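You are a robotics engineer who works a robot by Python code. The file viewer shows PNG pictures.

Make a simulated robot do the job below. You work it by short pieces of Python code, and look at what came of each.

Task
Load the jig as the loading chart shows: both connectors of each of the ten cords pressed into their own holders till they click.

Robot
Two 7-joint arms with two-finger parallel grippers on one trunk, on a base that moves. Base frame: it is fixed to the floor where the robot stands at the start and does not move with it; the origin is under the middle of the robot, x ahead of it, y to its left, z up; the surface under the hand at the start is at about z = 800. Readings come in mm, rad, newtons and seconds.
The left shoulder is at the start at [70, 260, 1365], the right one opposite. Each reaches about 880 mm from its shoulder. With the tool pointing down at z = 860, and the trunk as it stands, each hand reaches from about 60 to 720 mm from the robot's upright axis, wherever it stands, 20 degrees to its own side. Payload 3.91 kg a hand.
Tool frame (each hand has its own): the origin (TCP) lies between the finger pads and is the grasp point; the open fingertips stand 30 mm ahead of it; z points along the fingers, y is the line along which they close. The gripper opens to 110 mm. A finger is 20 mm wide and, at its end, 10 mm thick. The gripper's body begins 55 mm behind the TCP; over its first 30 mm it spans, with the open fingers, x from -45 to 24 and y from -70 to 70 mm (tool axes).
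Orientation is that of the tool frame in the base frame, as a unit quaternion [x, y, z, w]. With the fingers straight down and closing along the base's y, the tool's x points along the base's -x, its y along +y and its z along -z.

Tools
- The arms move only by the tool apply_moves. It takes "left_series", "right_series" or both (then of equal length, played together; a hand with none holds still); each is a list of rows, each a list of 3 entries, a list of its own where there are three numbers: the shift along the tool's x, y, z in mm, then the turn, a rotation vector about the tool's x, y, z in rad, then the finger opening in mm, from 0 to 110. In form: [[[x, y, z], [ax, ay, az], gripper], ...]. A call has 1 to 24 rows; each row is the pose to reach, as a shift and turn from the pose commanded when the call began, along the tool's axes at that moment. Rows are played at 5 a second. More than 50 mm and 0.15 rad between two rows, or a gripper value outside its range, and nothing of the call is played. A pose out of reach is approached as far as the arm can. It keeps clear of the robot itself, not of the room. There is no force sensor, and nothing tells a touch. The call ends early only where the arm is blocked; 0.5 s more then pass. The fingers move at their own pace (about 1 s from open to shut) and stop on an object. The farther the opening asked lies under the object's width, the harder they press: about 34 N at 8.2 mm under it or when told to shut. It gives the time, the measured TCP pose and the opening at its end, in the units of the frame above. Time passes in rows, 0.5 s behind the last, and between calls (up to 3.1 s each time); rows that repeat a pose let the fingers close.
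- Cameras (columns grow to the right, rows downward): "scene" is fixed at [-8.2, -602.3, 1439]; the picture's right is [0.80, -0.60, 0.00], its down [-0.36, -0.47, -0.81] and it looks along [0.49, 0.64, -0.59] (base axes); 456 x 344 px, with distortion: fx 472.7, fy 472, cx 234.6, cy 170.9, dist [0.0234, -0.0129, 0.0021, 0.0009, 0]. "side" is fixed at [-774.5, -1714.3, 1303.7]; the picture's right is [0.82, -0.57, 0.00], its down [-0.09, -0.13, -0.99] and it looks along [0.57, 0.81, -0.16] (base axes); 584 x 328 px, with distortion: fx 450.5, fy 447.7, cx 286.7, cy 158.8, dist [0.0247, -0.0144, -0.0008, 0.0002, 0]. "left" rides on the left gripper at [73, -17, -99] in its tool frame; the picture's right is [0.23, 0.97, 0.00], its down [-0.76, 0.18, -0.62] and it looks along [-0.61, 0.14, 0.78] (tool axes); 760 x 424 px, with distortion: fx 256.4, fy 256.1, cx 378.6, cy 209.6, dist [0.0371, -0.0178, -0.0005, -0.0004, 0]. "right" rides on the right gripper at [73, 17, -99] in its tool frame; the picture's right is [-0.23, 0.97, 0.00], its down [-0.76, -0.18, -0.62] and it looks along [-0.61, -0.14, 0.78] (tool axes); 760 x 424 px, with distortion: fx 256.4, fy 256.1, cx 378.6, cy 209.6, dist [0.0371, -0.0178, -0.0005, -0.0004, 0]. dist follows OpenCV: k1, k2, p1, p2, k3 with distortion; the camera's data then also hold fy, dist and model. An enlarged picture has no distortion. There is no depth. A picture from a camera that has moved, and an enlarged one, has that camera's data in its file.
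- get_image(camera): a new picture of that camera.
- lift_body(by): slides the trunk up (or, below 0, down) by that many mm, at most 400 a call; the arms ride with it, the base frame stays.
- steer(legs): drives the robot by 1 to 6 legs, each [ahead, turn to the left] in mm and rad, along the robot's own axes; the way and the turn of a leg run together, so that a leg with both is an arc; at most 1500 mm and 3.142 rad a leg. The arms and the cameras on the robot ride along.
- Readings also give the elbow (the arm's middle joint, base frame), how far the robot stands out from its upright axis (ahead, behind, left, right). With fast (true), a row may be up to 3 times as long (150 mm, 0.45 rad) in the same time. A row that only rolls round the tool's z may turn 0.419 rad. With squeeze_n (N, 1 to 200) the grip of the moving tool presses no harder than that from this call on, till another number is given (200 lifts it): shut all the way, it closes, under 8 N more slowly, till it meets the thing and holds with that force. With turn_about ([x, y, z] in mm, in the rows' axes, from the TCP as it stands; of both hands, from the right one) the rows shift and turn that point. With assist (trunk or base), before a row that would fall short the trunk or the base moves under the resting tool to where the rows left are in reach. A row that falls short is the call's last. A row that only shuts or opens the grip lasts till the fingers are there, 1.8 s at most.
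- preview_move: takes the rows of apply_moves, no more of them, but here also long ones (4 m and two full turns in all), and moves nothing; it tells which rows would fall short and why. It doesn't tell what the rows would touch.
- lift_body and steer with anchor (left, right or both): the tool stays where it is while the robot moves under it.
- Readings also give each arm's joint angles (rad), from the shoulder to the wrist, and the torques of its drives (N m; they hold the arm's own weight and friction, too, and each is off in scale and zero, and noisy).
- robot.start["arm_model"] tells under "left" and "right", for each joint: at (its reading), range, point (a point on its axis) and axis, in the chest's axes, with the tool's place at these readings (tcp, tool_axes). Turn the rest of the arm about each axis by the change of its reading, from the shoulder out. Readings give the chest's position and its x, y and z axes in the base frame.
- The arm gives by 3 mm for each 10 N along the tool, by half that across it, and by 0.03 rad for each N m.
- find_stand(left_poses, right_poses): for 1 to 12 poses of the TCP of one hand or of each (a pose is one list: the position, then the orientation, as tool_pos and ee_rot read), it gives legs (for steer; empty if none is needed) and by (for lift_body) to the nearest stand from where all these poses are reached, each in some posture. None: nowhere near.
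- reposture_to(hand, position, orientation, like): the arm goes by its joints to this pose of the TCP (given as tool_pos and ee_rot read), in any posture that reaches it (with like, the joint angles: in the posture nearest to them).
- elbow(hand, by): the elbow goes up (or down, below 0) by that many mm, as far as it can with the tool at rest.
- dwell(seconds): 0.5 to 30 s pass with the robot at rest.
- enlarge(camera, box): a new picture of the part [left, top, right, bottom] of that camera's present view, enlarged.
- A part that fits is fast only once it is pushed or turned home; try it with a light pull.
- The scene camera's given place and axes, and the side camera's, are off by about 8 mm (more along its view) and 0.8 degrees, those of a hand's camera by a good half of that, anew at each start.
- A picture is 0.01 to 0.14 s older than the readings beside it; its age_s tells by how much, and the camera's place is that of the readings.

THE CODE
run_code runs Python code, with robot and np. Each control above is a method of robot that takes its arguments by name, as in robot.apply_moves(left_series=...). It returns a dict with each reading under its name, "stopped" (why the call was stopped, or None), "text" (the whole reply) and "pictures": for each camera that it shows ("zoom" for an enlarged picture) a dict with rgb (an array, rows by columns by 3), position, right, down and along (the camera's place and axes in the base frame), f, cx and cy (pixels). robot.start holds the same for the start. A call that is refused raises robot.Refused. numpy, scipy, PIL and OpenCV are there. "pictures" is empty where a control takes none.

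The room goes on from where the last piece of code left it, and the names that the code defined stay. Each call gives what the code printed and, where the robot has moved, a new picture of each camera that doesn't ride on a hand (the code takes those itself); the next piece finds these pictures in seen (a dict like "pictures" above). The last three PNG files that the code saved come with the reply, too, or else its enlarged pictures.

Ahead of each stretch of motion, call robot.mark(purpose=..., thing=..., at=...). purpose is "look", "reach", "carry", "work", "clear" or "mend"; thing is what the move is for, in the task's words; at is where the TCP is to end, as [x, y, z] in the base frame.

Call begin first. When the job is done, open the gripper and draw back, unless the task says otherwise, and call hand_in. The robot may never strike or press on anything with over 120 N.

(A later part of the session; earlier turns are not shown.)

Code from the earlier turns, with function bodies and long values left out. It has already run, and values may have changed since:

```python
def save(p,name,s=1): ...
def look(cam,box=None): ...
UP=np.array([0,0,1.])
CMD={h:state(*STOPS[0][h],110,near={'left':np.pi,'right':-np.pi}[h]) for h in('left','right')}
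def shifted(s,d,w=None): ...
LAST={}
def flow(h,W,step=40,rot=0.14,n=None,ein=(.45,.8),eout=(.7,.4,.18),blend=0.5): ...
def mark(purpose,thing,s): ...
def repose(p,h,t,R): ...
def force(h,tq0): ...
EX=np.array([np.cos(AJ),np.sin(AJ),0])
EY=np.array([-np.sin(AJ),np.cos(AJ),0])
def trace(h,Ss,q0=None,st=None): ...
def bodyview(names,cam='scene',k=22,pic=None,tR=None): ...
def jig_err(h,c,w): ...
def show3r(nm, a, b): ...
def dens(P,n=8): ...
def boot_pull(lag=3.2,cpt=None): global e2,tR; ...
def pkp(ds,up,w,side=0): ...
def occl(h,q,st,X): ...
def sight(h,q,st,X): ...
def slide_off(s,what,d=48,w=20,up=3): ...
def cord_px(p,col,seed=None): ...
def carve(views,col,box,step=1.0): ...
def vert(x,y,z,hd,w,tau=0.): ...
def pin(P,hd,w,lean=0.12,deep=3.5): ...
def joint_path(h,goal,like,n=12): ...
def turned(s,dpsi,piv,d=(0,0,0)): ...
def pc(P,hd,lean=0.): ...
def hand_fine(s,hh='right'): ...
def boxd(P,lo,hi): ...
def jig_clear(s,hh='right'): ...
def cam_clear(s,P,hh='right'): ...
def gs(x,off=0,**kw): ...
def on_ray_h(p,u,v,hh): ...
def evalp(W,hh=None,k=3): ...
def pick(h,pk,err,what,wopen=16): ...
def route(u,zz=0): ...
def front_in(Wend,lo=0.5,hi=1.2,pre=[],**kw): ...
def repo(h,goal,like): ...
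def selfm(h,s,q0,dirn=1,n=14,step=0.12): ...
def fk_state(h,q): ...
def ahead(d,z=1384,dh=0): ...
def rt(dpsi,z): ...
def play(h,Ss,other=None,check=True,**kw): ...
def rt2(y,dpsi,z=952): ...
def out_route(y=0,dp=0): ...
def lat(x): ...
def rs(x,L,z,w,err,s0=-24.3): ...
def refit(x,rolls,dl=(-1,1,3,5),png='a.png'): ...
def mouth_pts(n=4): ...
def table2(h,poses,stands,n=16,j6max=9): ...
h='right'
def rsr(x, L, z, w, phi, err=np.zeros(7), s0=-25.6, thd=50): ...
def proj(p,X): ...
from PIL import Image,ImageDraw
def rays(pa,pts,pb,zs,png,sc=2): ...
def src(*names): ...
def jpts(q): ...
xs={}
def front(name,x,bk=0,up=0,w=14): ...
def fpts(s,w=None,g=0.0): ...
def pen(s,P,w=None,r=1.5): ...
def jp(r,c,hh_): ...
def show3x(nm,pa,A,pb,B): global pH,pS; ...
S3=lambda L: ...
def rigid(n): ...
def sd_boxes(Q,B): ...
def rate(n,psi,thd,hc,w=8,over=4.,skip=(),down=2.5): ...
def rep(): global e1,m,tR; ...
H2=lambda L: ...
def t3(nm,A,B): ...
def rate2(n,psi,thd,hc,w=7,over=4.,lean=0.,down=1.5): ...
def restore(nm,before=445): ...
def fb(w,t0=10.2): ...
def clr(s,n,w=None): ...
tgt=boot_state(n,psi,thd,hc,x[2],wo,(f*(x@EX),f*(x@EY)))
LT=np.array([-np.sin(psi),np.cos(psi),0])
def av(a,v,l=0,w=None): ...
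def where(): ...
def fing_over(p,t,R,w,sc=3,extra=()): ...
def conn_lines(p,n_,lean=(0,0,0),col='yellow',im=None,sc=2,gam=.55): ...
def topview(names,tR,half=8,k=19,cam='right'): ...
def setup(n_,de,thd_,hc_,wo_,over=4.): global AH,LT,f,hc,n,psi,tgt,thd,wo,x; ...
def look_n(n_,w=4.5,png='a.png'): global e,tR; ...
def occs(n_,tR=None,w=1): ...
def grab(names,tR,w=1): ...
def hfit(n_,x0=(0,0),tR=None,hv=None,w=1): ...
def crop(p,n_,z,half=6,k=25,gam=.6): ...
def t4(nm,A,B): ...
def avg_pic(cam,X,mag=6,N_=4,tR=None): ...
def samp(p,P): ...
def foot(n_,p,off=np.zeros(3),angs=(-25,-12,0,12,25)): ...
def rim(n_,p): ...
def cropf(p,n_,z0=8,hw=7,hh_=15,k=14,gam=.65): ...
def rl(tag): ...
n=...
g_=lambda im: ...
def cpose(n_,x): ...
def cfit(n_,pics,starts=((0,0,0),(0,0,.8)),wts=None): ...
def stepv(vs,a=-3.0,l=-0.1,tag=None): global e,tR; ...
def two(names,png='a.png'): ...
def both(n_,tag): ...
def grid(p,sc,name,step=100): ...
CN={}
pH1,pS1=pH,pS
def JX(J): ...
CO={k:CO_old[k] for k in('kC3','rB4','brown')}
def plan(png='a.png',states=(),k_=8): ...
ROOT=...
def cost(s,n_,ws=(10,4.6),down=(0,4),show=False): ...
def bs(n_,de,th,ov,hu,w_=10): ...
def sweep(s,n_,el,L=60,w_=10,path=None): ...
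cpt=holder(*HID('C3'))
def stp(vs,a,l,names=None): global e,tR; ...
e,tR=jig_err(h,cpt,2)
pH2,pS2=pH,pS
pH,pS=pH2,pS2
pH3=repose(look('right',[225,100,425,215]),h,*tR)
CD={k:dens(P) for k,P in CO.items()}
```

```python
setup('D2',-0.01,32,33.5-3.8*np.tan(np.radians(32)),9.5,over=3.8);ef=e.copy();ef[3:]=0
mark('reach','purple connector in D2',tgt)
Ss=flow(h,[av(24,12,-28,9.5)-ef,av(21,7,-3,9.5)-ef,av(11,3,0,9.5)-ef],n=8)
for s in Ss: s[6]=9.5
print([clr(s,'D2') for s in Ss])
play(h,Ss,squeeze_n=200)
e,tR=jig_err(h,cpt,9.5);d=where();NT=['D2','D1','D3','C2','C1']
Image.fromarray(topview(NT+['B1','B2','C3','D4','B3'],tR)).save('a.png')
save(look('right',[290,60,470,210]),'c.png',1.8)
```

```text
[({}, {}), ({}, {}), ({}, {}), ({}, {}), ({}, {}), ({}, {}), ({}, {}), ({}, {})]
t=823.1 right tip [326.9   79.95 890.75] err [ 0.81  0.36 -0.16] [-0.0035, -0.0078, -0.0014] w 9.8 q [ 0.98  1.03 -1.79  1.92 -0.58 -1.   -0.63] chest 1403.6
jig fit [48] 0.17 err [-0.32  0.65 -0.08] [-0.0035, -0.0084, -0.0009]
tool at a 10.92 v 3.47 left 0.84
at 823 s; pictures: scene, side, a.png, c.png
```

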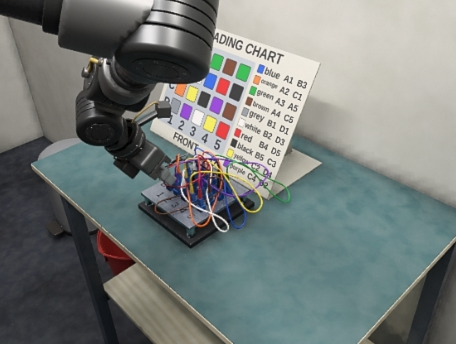

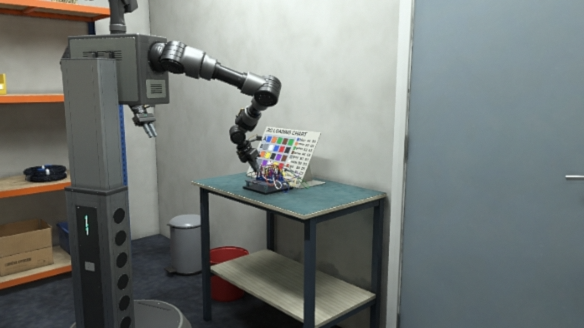

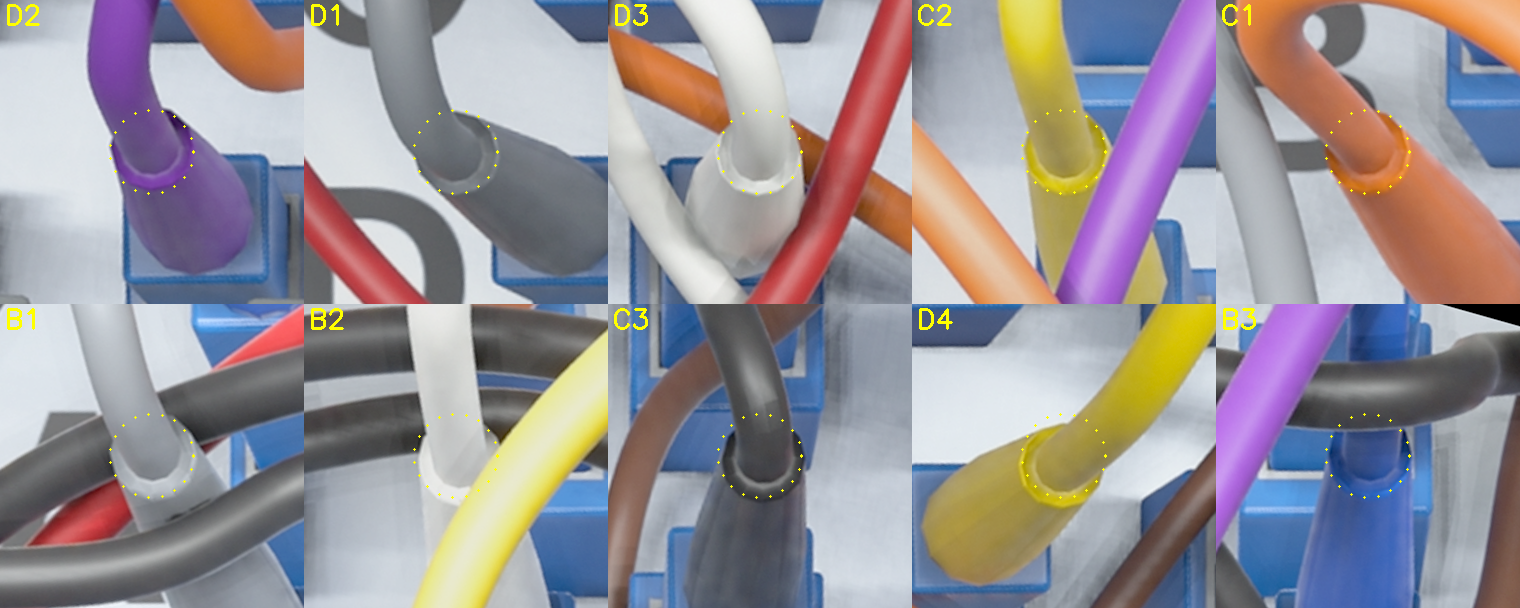

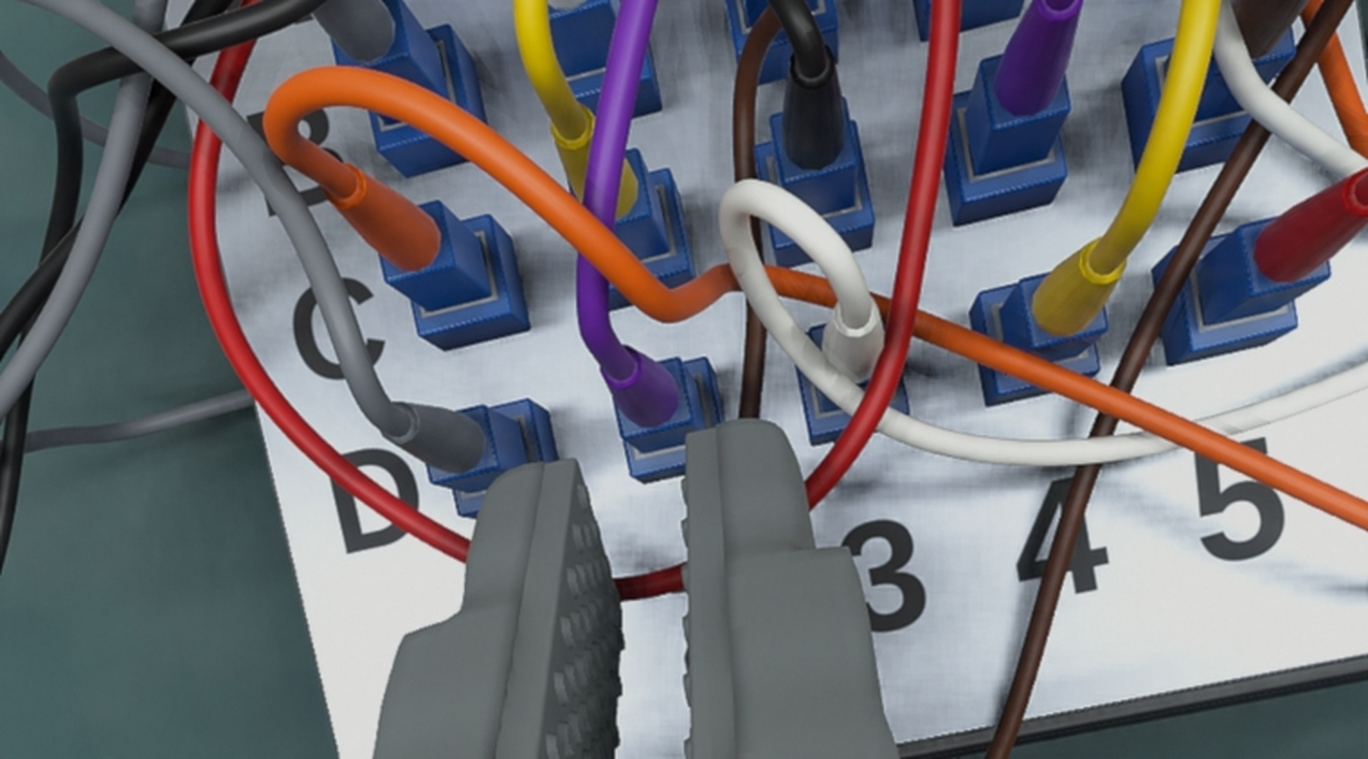

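```python
ef=e.copy();ef[3:]=0
play(h,[av(a_,v_,0,9.5)-ef for a_,v_ in((7,2),(3,0.8),(0.7,0.2),(-0.2,0))])
e,tR=jig_err(h,cpt,9.5);d0_=where();BV=[bodyview(['D2'])]
s0_=shifted(CMD[h],-d0_[0:3]*[0,0,0]-(d0_@LT)*LT)
mark('work','purple connector in D2',tgt)
play(h,[s0_,shifted(s0_,0,0)],check=False)
tq0=np.array(LAST[h+'_joint torques'])
e,tR=jig_err(h,cpt,5);d=where();ef=e.copy();ef[3:]=0;dp=d.copy()
TV=[topview(NT,tR)];BV.append(bodyview(['D2']));Image.fromarray(TV[0]).save('a.png');Image.fromarray(np.hstack(BV)).save('b.png')
```

```text
t=824.2 right tip [337.48  80.29 887.14] err [ 0.25  0.2  -0.3 ] [-0.0028, -0.0092, -0.0016] w 9.8 q [ 0.98  1.03 -1.79  1.88 -0.57 -0.96 -0.65] chest 1403.6
jig fit [58] 0.19 err [-0.38  0.7   0.06] [-0.0033, -0.0093, -0.0015]
tool at a -0.14 v 0.15 left 0.05
t=824.9 right tip [337.32  79.81 887.04] err [ 0.09 -0.22 -0.4 ] [-0.0029, -0.0089, -0.0015] w 3.8 q [ 0.98  1.03 -1.79  1.88 -0.56 -0.97 -0.66] chest 1403.6
jig fit [53] 0.17 err [-0.56  0.29 -0.01] [-0.0034, -0.0091, -0.0013]
tool at a 0.09 v 0.07 left -0.39
at 825 s; pictures: scene, side, a.png, b.png
```

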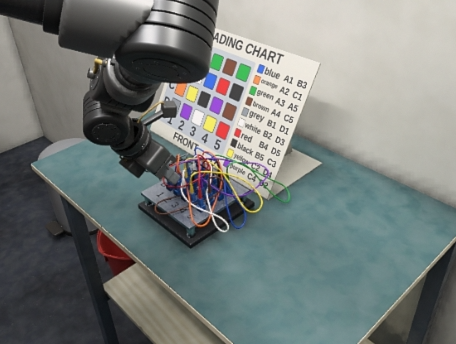

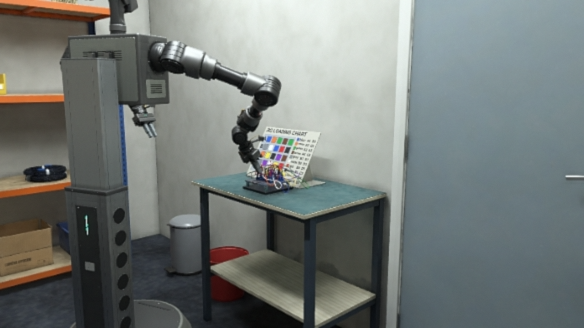

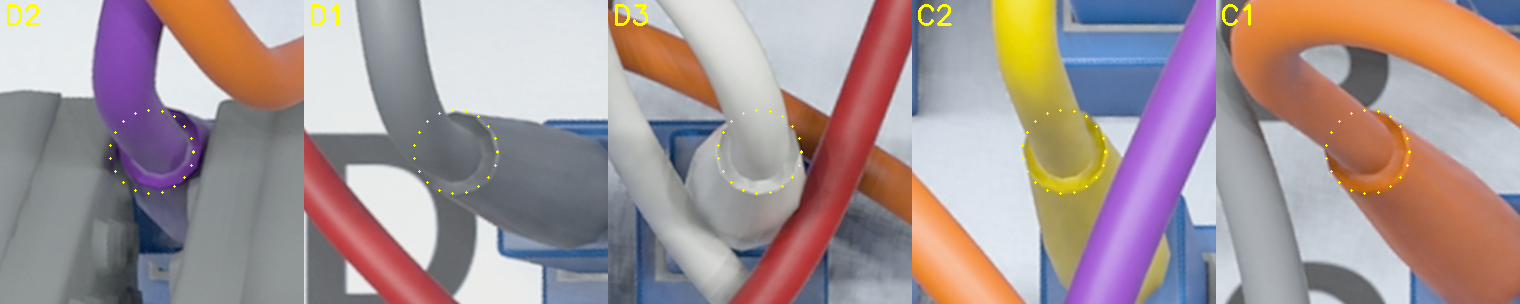

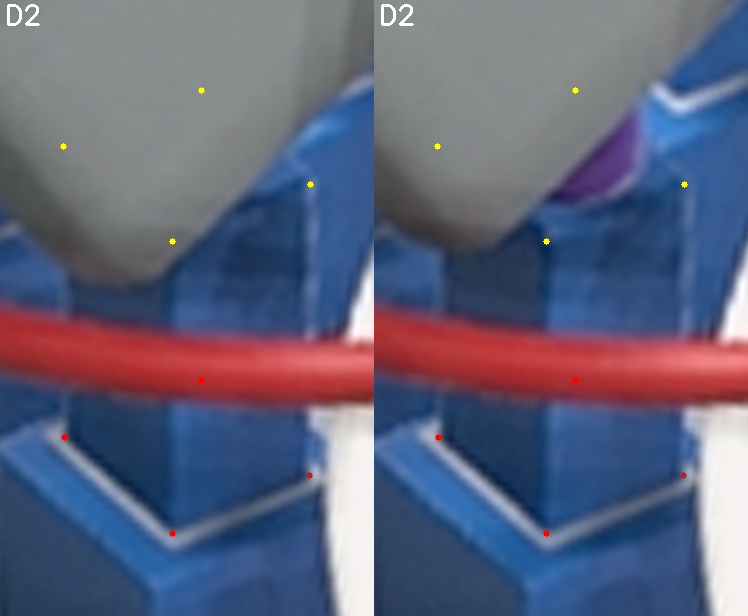

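```python
d=stp([1.8,3.3],0.2,0.0)
if d[2]-dp[2]<0.7: d=stp([4.5],0.2,0.05)
```

```text
t=826.0 right tip [338.12  80.92 887.89] err [ 1.04  0.51 -2.78] [-0.0006, -0.0129, 0.0024] w 3.8 q [ 0.99  1.03 -1.78  1.88 -0.57 -0.96 -0.65] chest 1403.6
jig fit [55] 0.19 err [ 0.23 -0.21 -2.19] [-0.0013, -0.0138, 0.0021]
tool at a -0.53 v 1.12 left -0.58
cmd 3.3 tool 1.12 lag -2.18 F [ 1.4 -0.9  9.5]
at 826 s; pictures: scene, side, a.png, b.png
```

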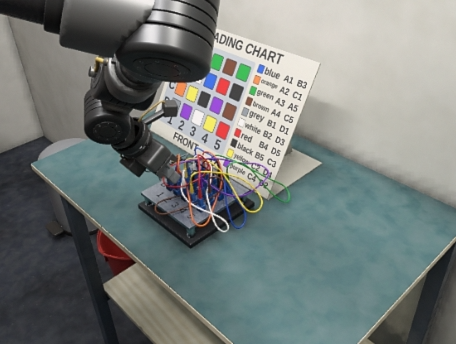

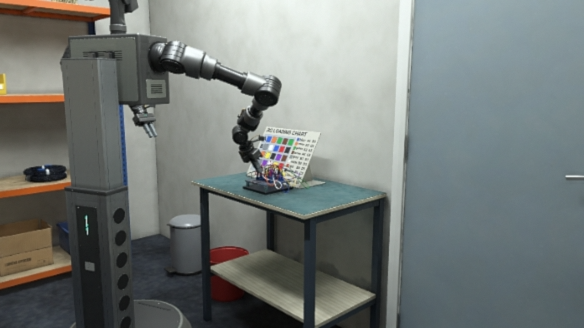

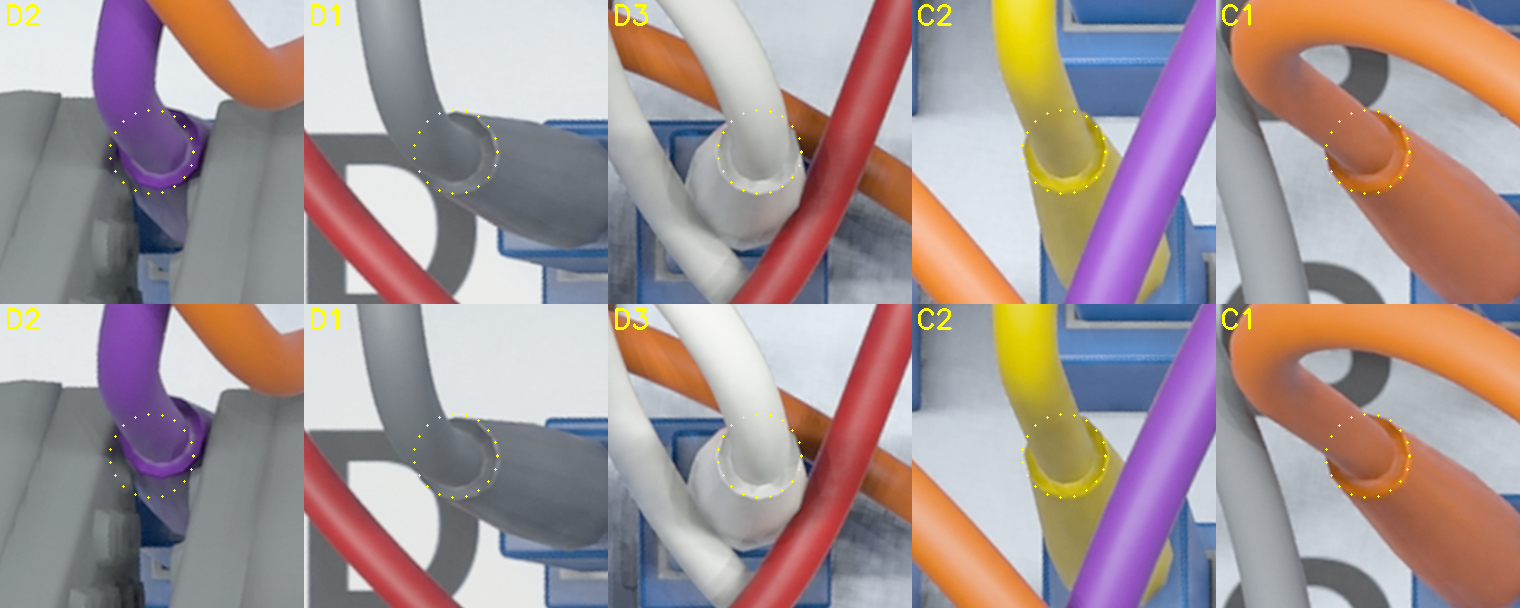

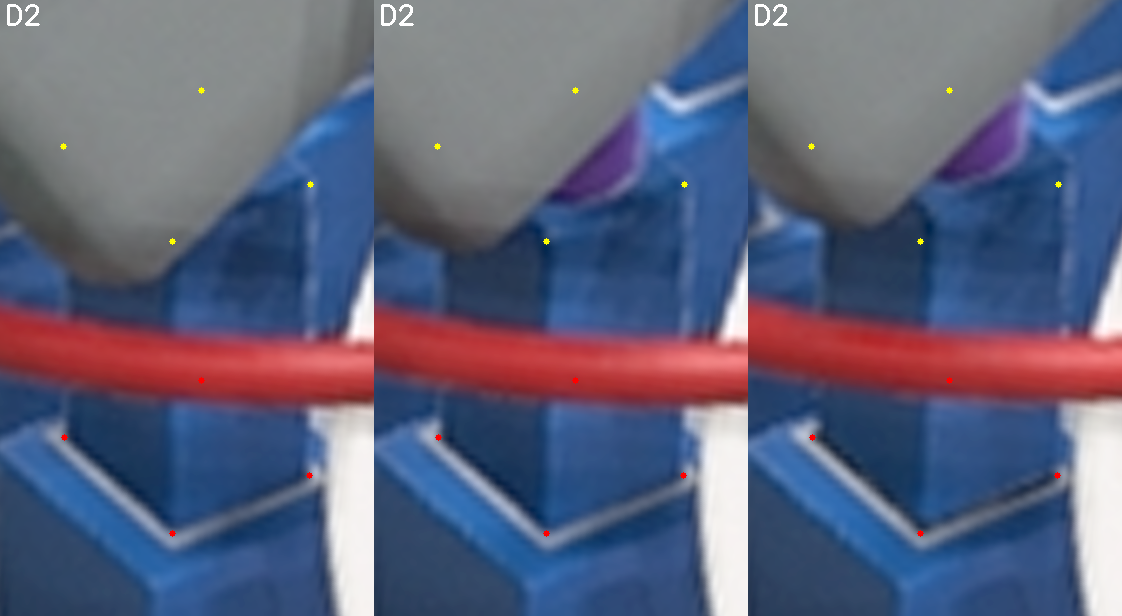

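```python
d=stp([4.2],0.9,0.45)
if d[2]<3: d=stp([5.2],0.9,0.45)
```

```text
t=826.3 right tip [338.13  80.95 887.98] err [ 1.81  0.18 -3.59] [-0.001, -0.0123, 0.0018] w 3.8 q [ 0.99  1.03 -1.78  1.88 -0.57 -0.96 -0.65] chest 1403.6
jig fit [56] 0.17 err [ 1.01 -0.56 -3.06] [-0.0014, -0.0135, 0.0017]
tool at a -0.56 v 1.15 left -0.58
cmd 4.2 tool 1.15 lag -3.05 F [ 0.4  0.1 10.6]
t=826.7 right tip [338.33  81.1  889.13] err [ 2.01  0.33 -3.44] [-0.0009, -0.0126, -0.0012] w 3.8 q [ 0.99  1.03 -1.78  1.88 -0.59 -0.96 -0.65] chest 1403.6
jig fit [51] 0.2 err [ 0.99 -0.36 -3.03] [-0.0017, -0.0133, -0.0009]
tool at a -0.56 v 2.18 left -0.37
cmd 5.2 tool 2.18 lag -3.02 F [-0.4  0.1 10.6]
at 827 s; pictures: scene, side, a.png, b.png
```

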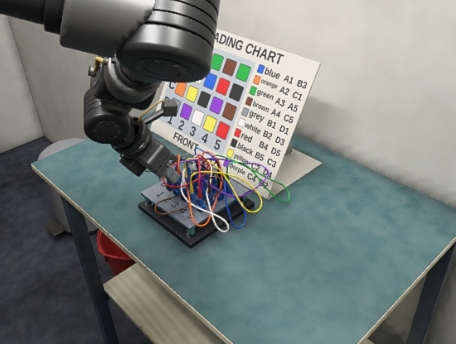

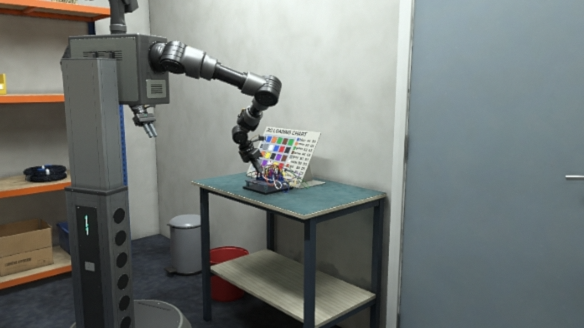

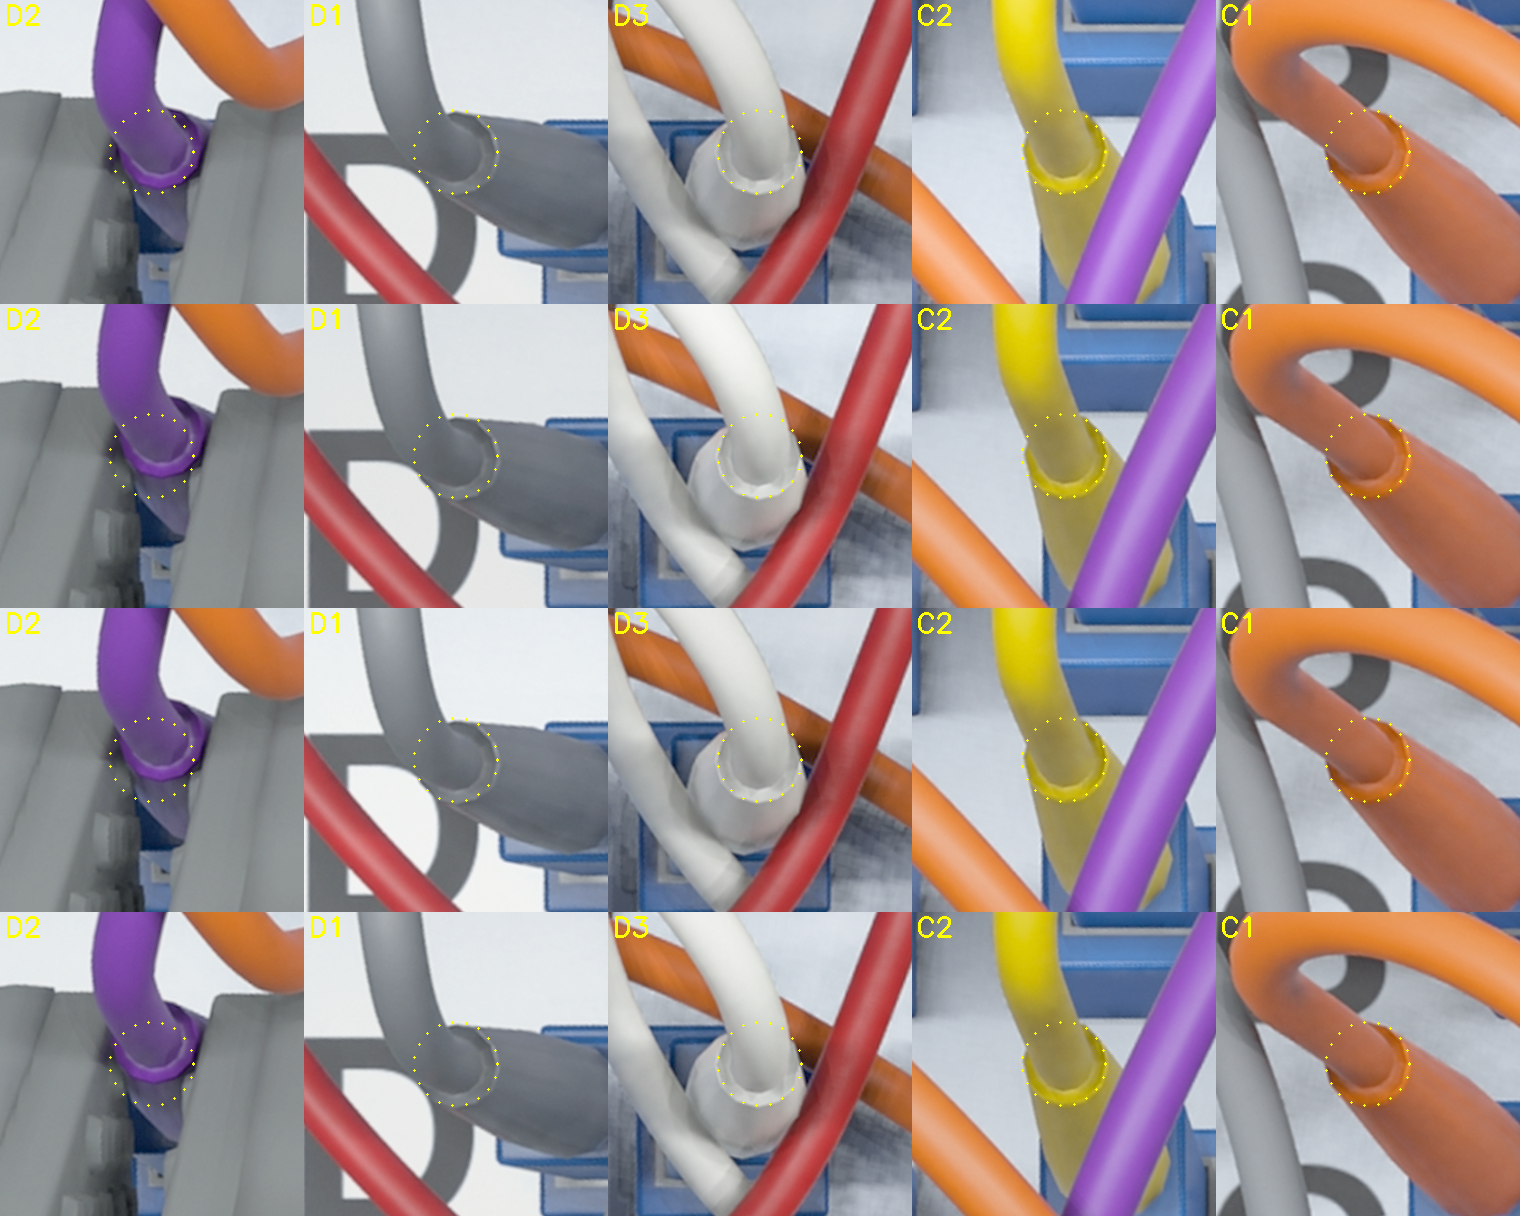

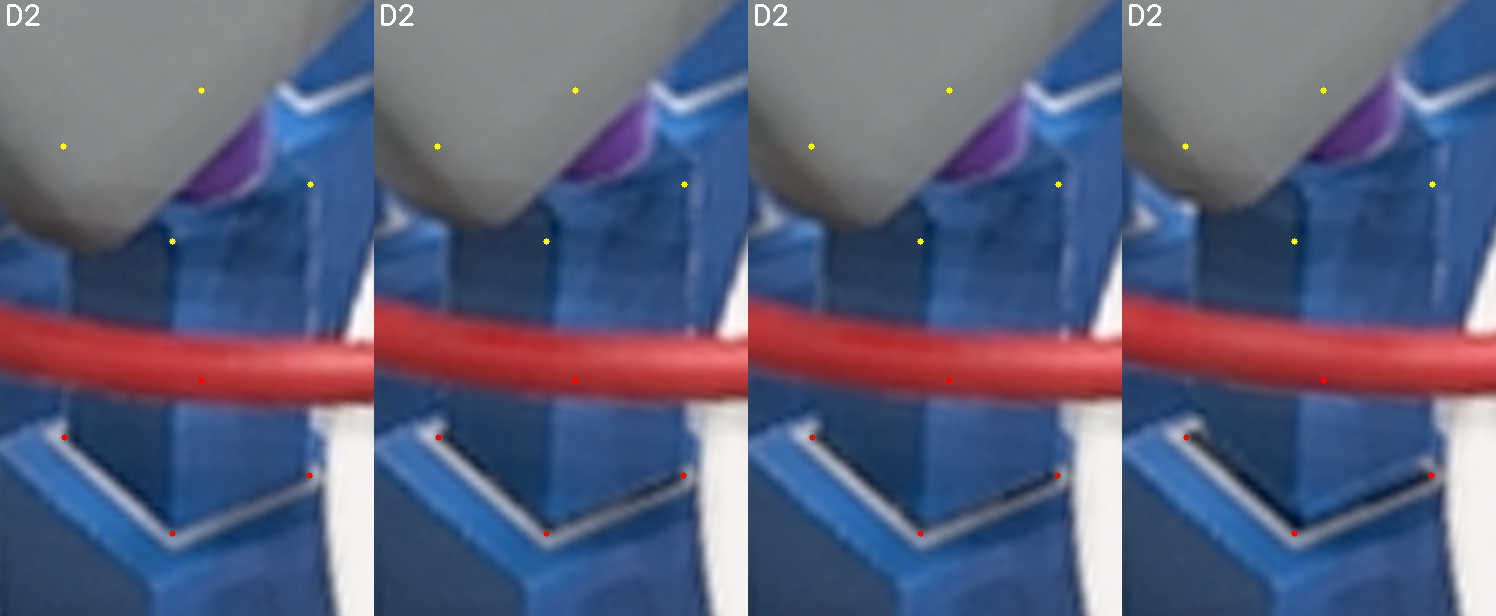

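```python
mark('mend','purple connector in D2',av(0,-1,0))
BV=BV[1:2]
d=stp([2.5,-0.5,-3.0],0.8,0.0)
d=stp([-5.2],0.9,-0.1)
d=stp([-7.4],1.1,-0.25)
```

```text
t=827.7 right tip [337.46  81.82 889.36] err [0.98 1.49 4.99] [-0.0034, 0.0071, -0.0005] w 3.6 q [ 0.98  1.03 -1.79  1.88 -0.54 -0.98 -0.67] chest 1403.5
jig fit [52] 0.18 err [0.54 0.21 4.66] [-0.0047, 0.0066, -0.0008]
tool at a -0.29 v 1.67 left -0.20
cmd -3.0 tool 1.67 lag 4.67 F [-1.   1.7 -6.9]
t=828.1 right tip [337.84  81.6  887.87] err [1.45 1.37 5.7 ] [-0.0065, 0.008, -0.0] w 3.6 q [ 0.98  1.03 -1.79  1.88 -0.53 -0.98 -0.68] chest 1403.4
jig fit [52] 0.21 err [0.58 0.36 5.29] [-0.0053, 0.0076, -0.0007]
tool at a -0.24 v 0.10 left -0.16
cmd -5.2 tool 0.10 lag 5.30 F [-0.7  2.4 -8.8]
t=828.6 right tip [337.66  81.96 888.15] err [1.45 1.91 8.18] [-0.0067, 0.0156, 0.0009] w 3.6 q [ 0.97  1.02 -1.79  1.87 -0.51 -0.99 -0.69] chest 1404.2
jig fit [53] 0.21 err [0.68 0.95 6.97] [-0.0074, 0.0151, 0.0009]
tool at a -0.21 v -0.42 left 0.26
cmd -7.4 tool -0.42 lag 6.98 F [ -1.    3.2 -14.7]
at 829 s; pictures: scene, side, a.png, b.png
```

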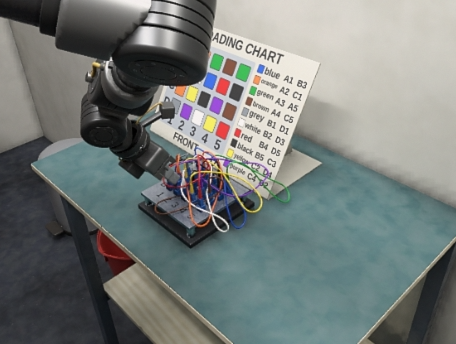

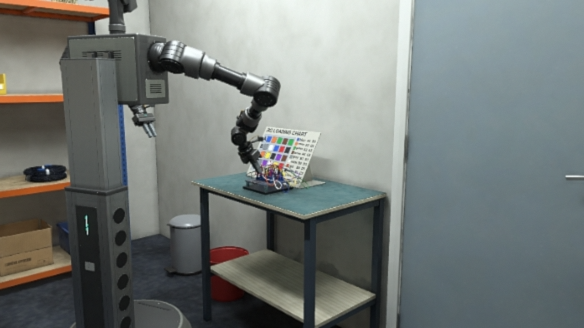

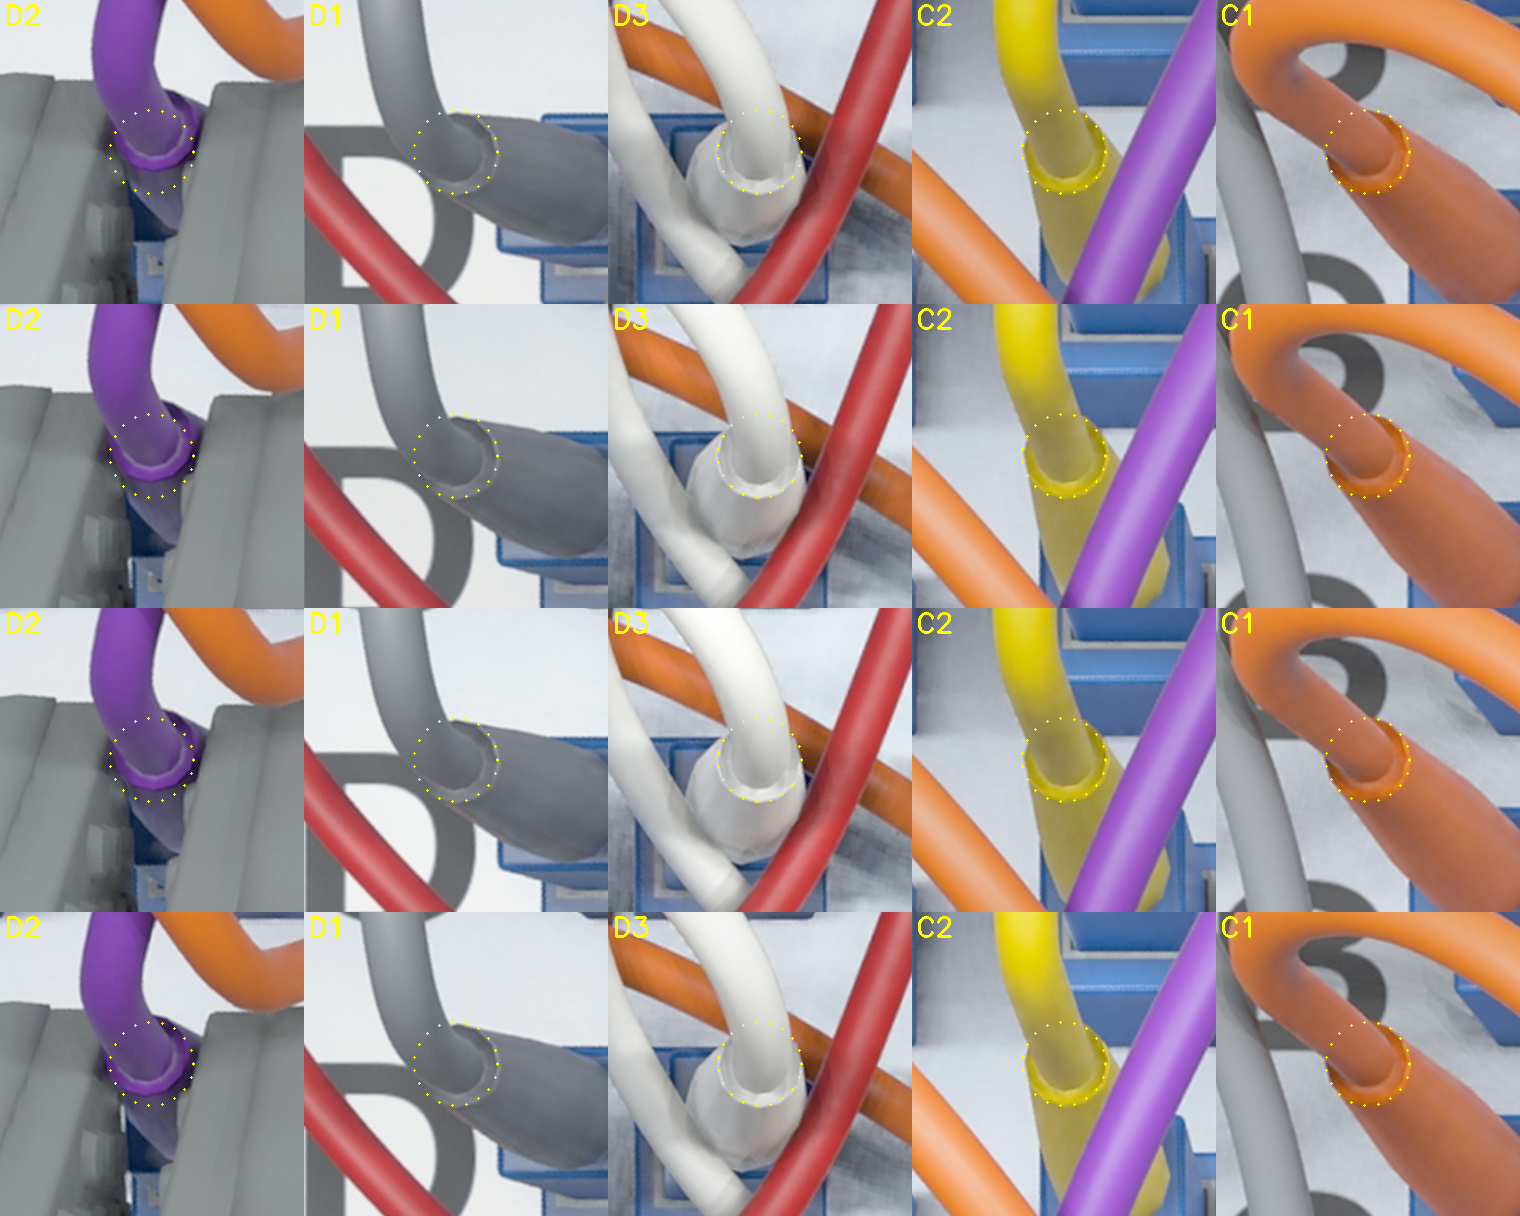

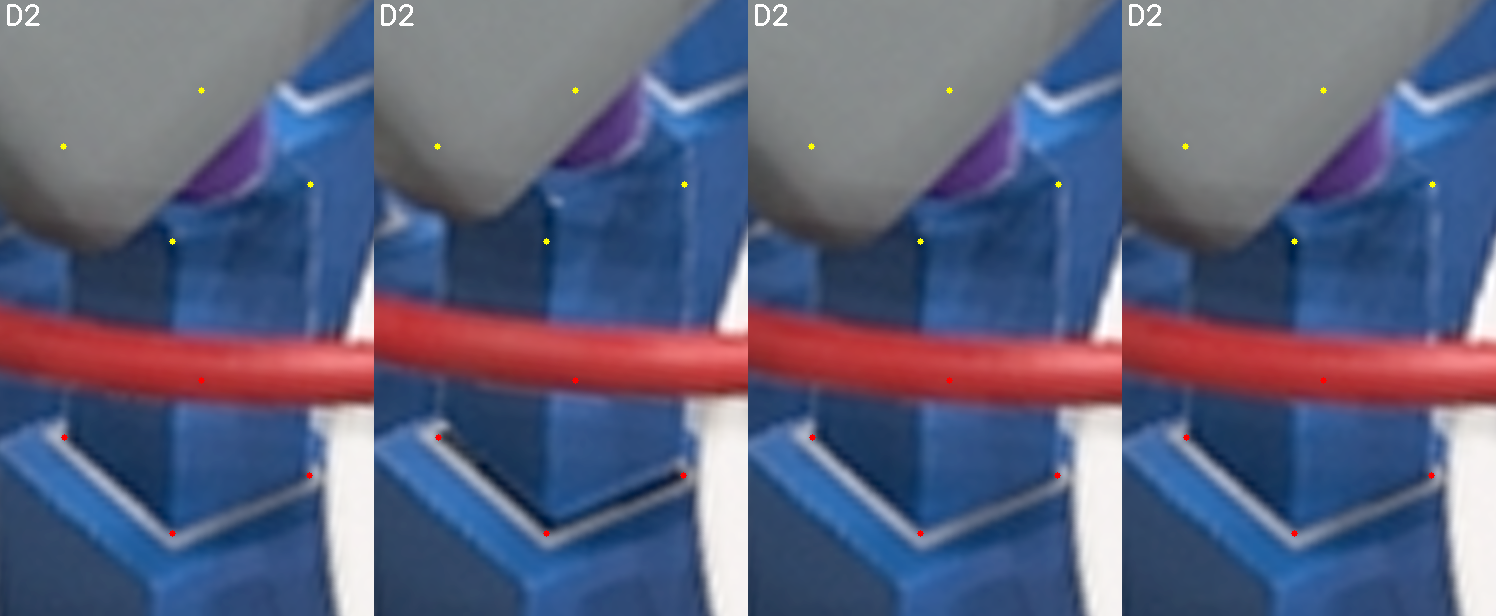

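```python
BV=BV[:1]+BV[-1:]
d=stp([-10.0],1.4,-0.6)
d=stp([-13.0],1.6,-0.8)
```

```text
t=829.1 right tip [337.13  81.82 886.08] err [1.17 2.16 8.71] [-0.0068, 0.022, -0.0008] w 3.6 q [ 0.97  1.02 -1.8   1.87 -0.5  -1.   -0.7 ] chest 1404.2
jig fit [56] 0.22 err [0.72 1.59 9.06] [-0.0079, 0.0217, -0.0009]
tool at a -0.03 v -0.94 left 0.54
cmd -10.0 tool -0.94 lag 9.06 F [ -1.3   2.9 -20.5]
t=829.6 right tip [337.88  81.65 886.56] err [ 2.1   2.2  12.19] [-0.0072, 0.0253, 0.0018] w 3.6 q [ 0.96  1.02 -1.8   1.87 -0.48 -1.   -0.71] chest 1404.6
jig fit [53] 0.2 err [ 0.83  2.   11.75] [-0.0081, 0.0246, 0.0014]
tool at a 0.01 v -1.24 left 0.74
cmd -13.0 tool -1.24 lag 11.76 F [ -0.5   3.  -24.9]
at 830 s; pictures: scene, side, a.png, b.png
```

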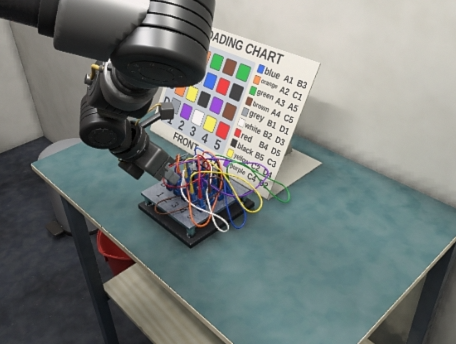

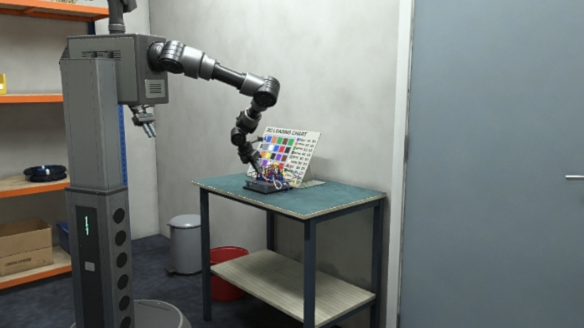

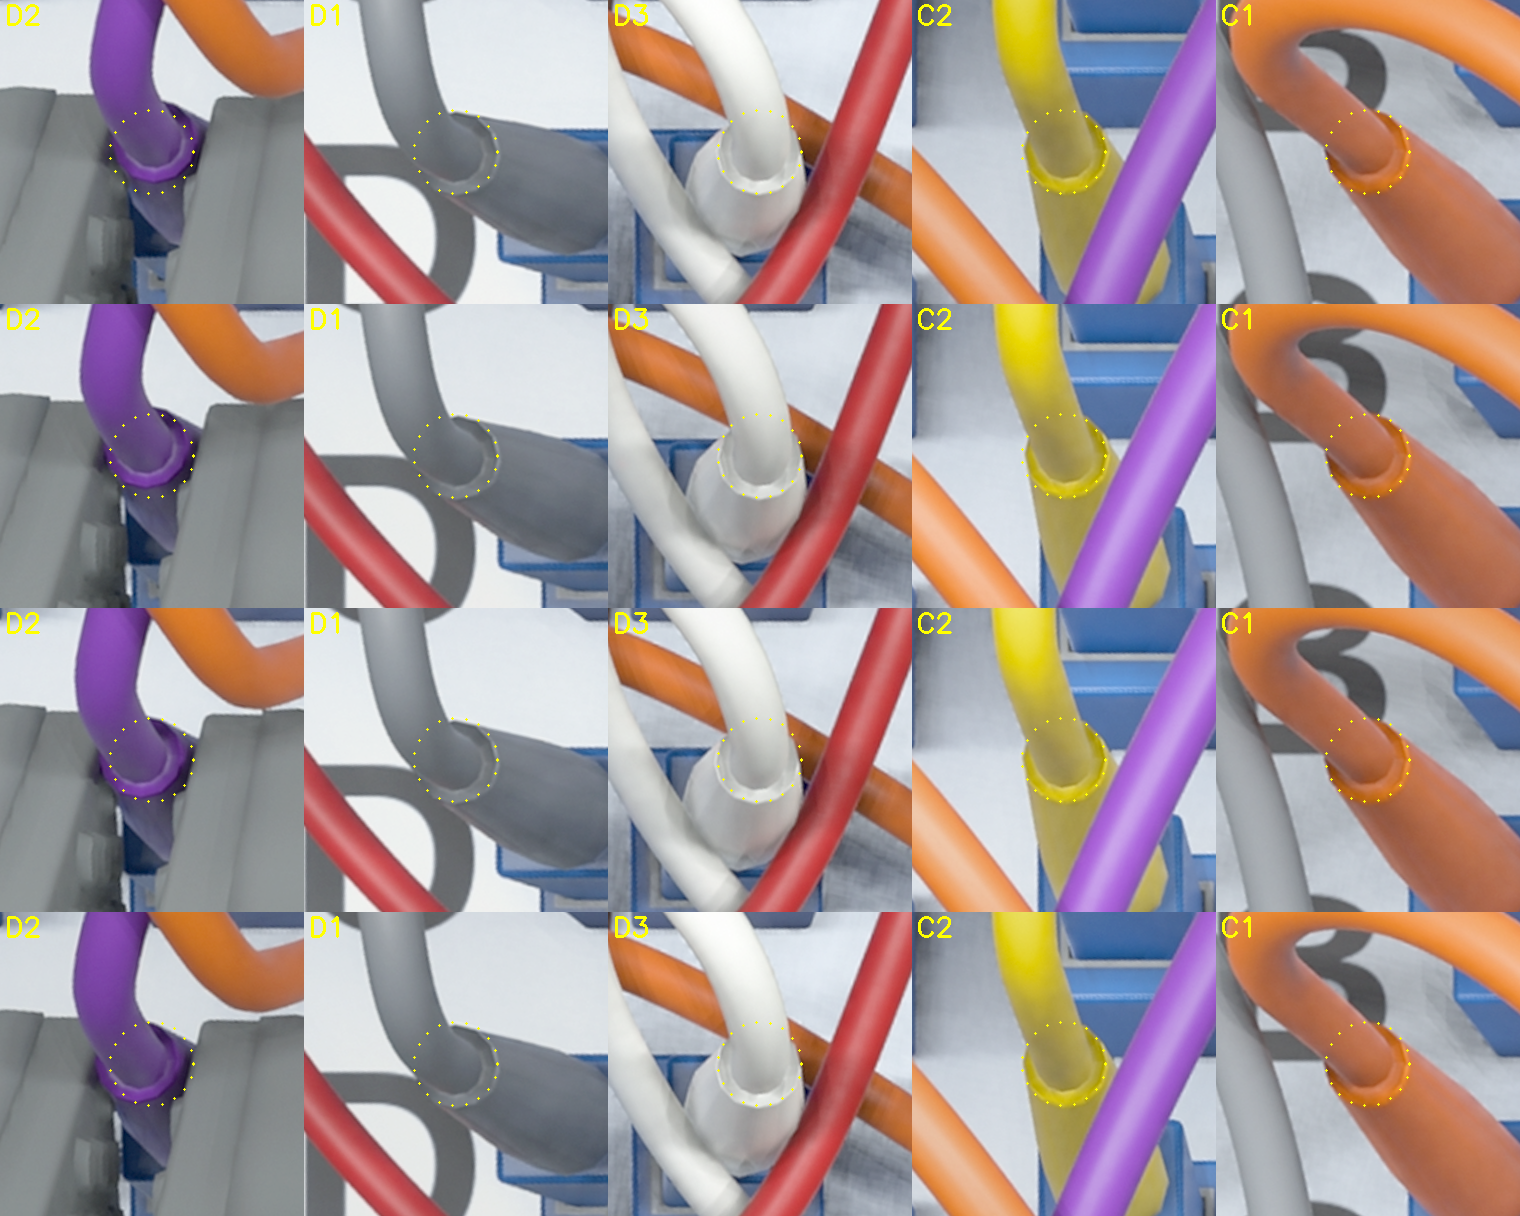

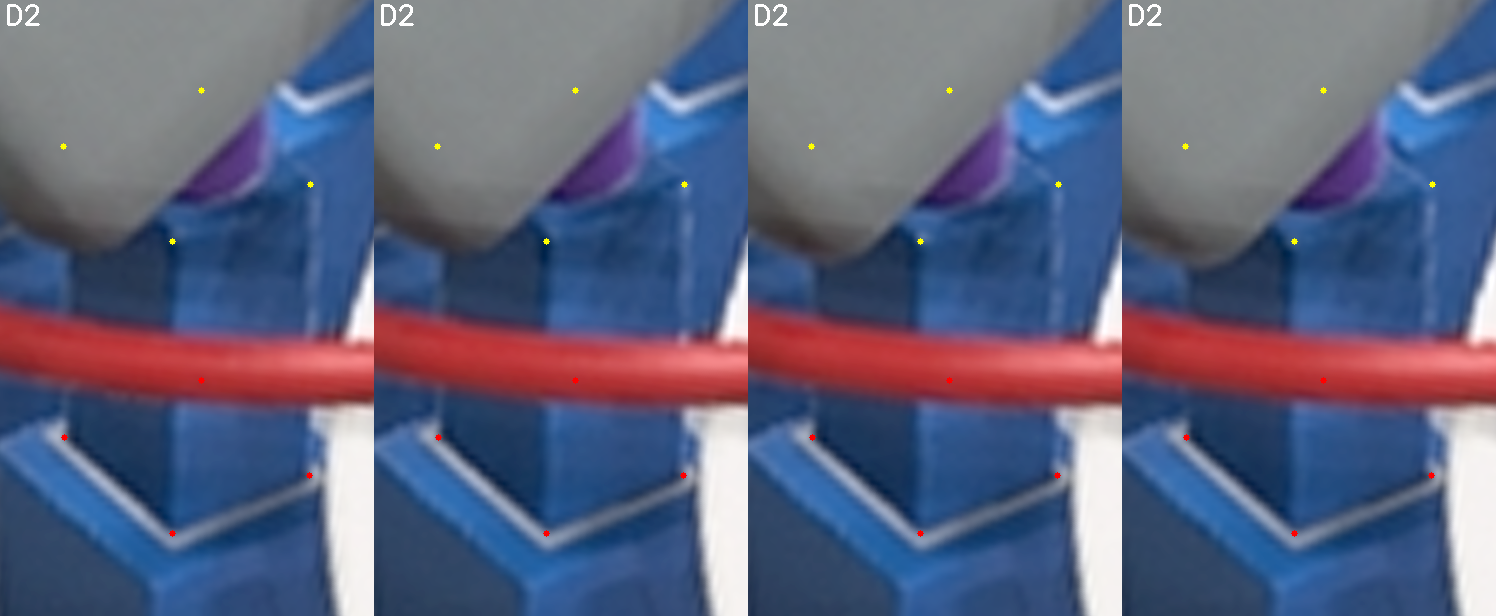

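```python
BV=BV[:1]+BV[-1:]
play(h,[av(1.3,-7,-0.4,0)-ef,av(0.9,-1.5,0.1,0)-ef],check=False) if False else None
play(h,[av(1.3,-7,-0.4,0)-ef,av(0.9,-1.5,0.1,0)-ef,av(0.8,1.0,0.3,0)-ef,av(0.8,2.3,0.3,0)-ef],check=False)
F=force(h,tq0);e,tR=jig_err(h,cpt,5);d=where();print('lag',d[2]-2.3,F);TV.append(topview(NT,tR));BV.append(bodyview([n]))
d=stp([3.3],0.8,0.3)
```

```text
t=830.6 right tip [337.2   82.8  886.61] err [ 0.76  2.17 -3.06] [-0.0002, -0.0122, 0.0035] w 3.6 q [ 0.98  1.03 -1.78  1.88 -0.56 -0.96 -0.66] chest 1403.7
jig fit [50] 0.15 err [ 0.19 -0.05 -3.46] [0.0001, -0.0124, 0.0032]
tool at a 0.09 v -1.15 left -0.12
lag -3.454455119986778 [1.33 0.21 7.1 ]
t=831.0 right tip [337.19  81.39 886.28] err [ 0.74  0.75 -4.39] [-0.0006, -0.0152, 0.0024] w 3.6 q [ 0.98  1.03 -1.78  1.88 -0.56 -0.96 -0.66] chest 1404.9
jig fit [56] 0.18 err [ 0.36 -0.43 -4.28] [-0.0001, -0.0164, 0.0021]
tool at a -0.03 v -0.97 left -0.52
cmd 3.3 tool -0.97 lag -4.27 F [-0.4 -1.3 13.4]
at 831 s; pictures: scene, side, a.png, b.png
```

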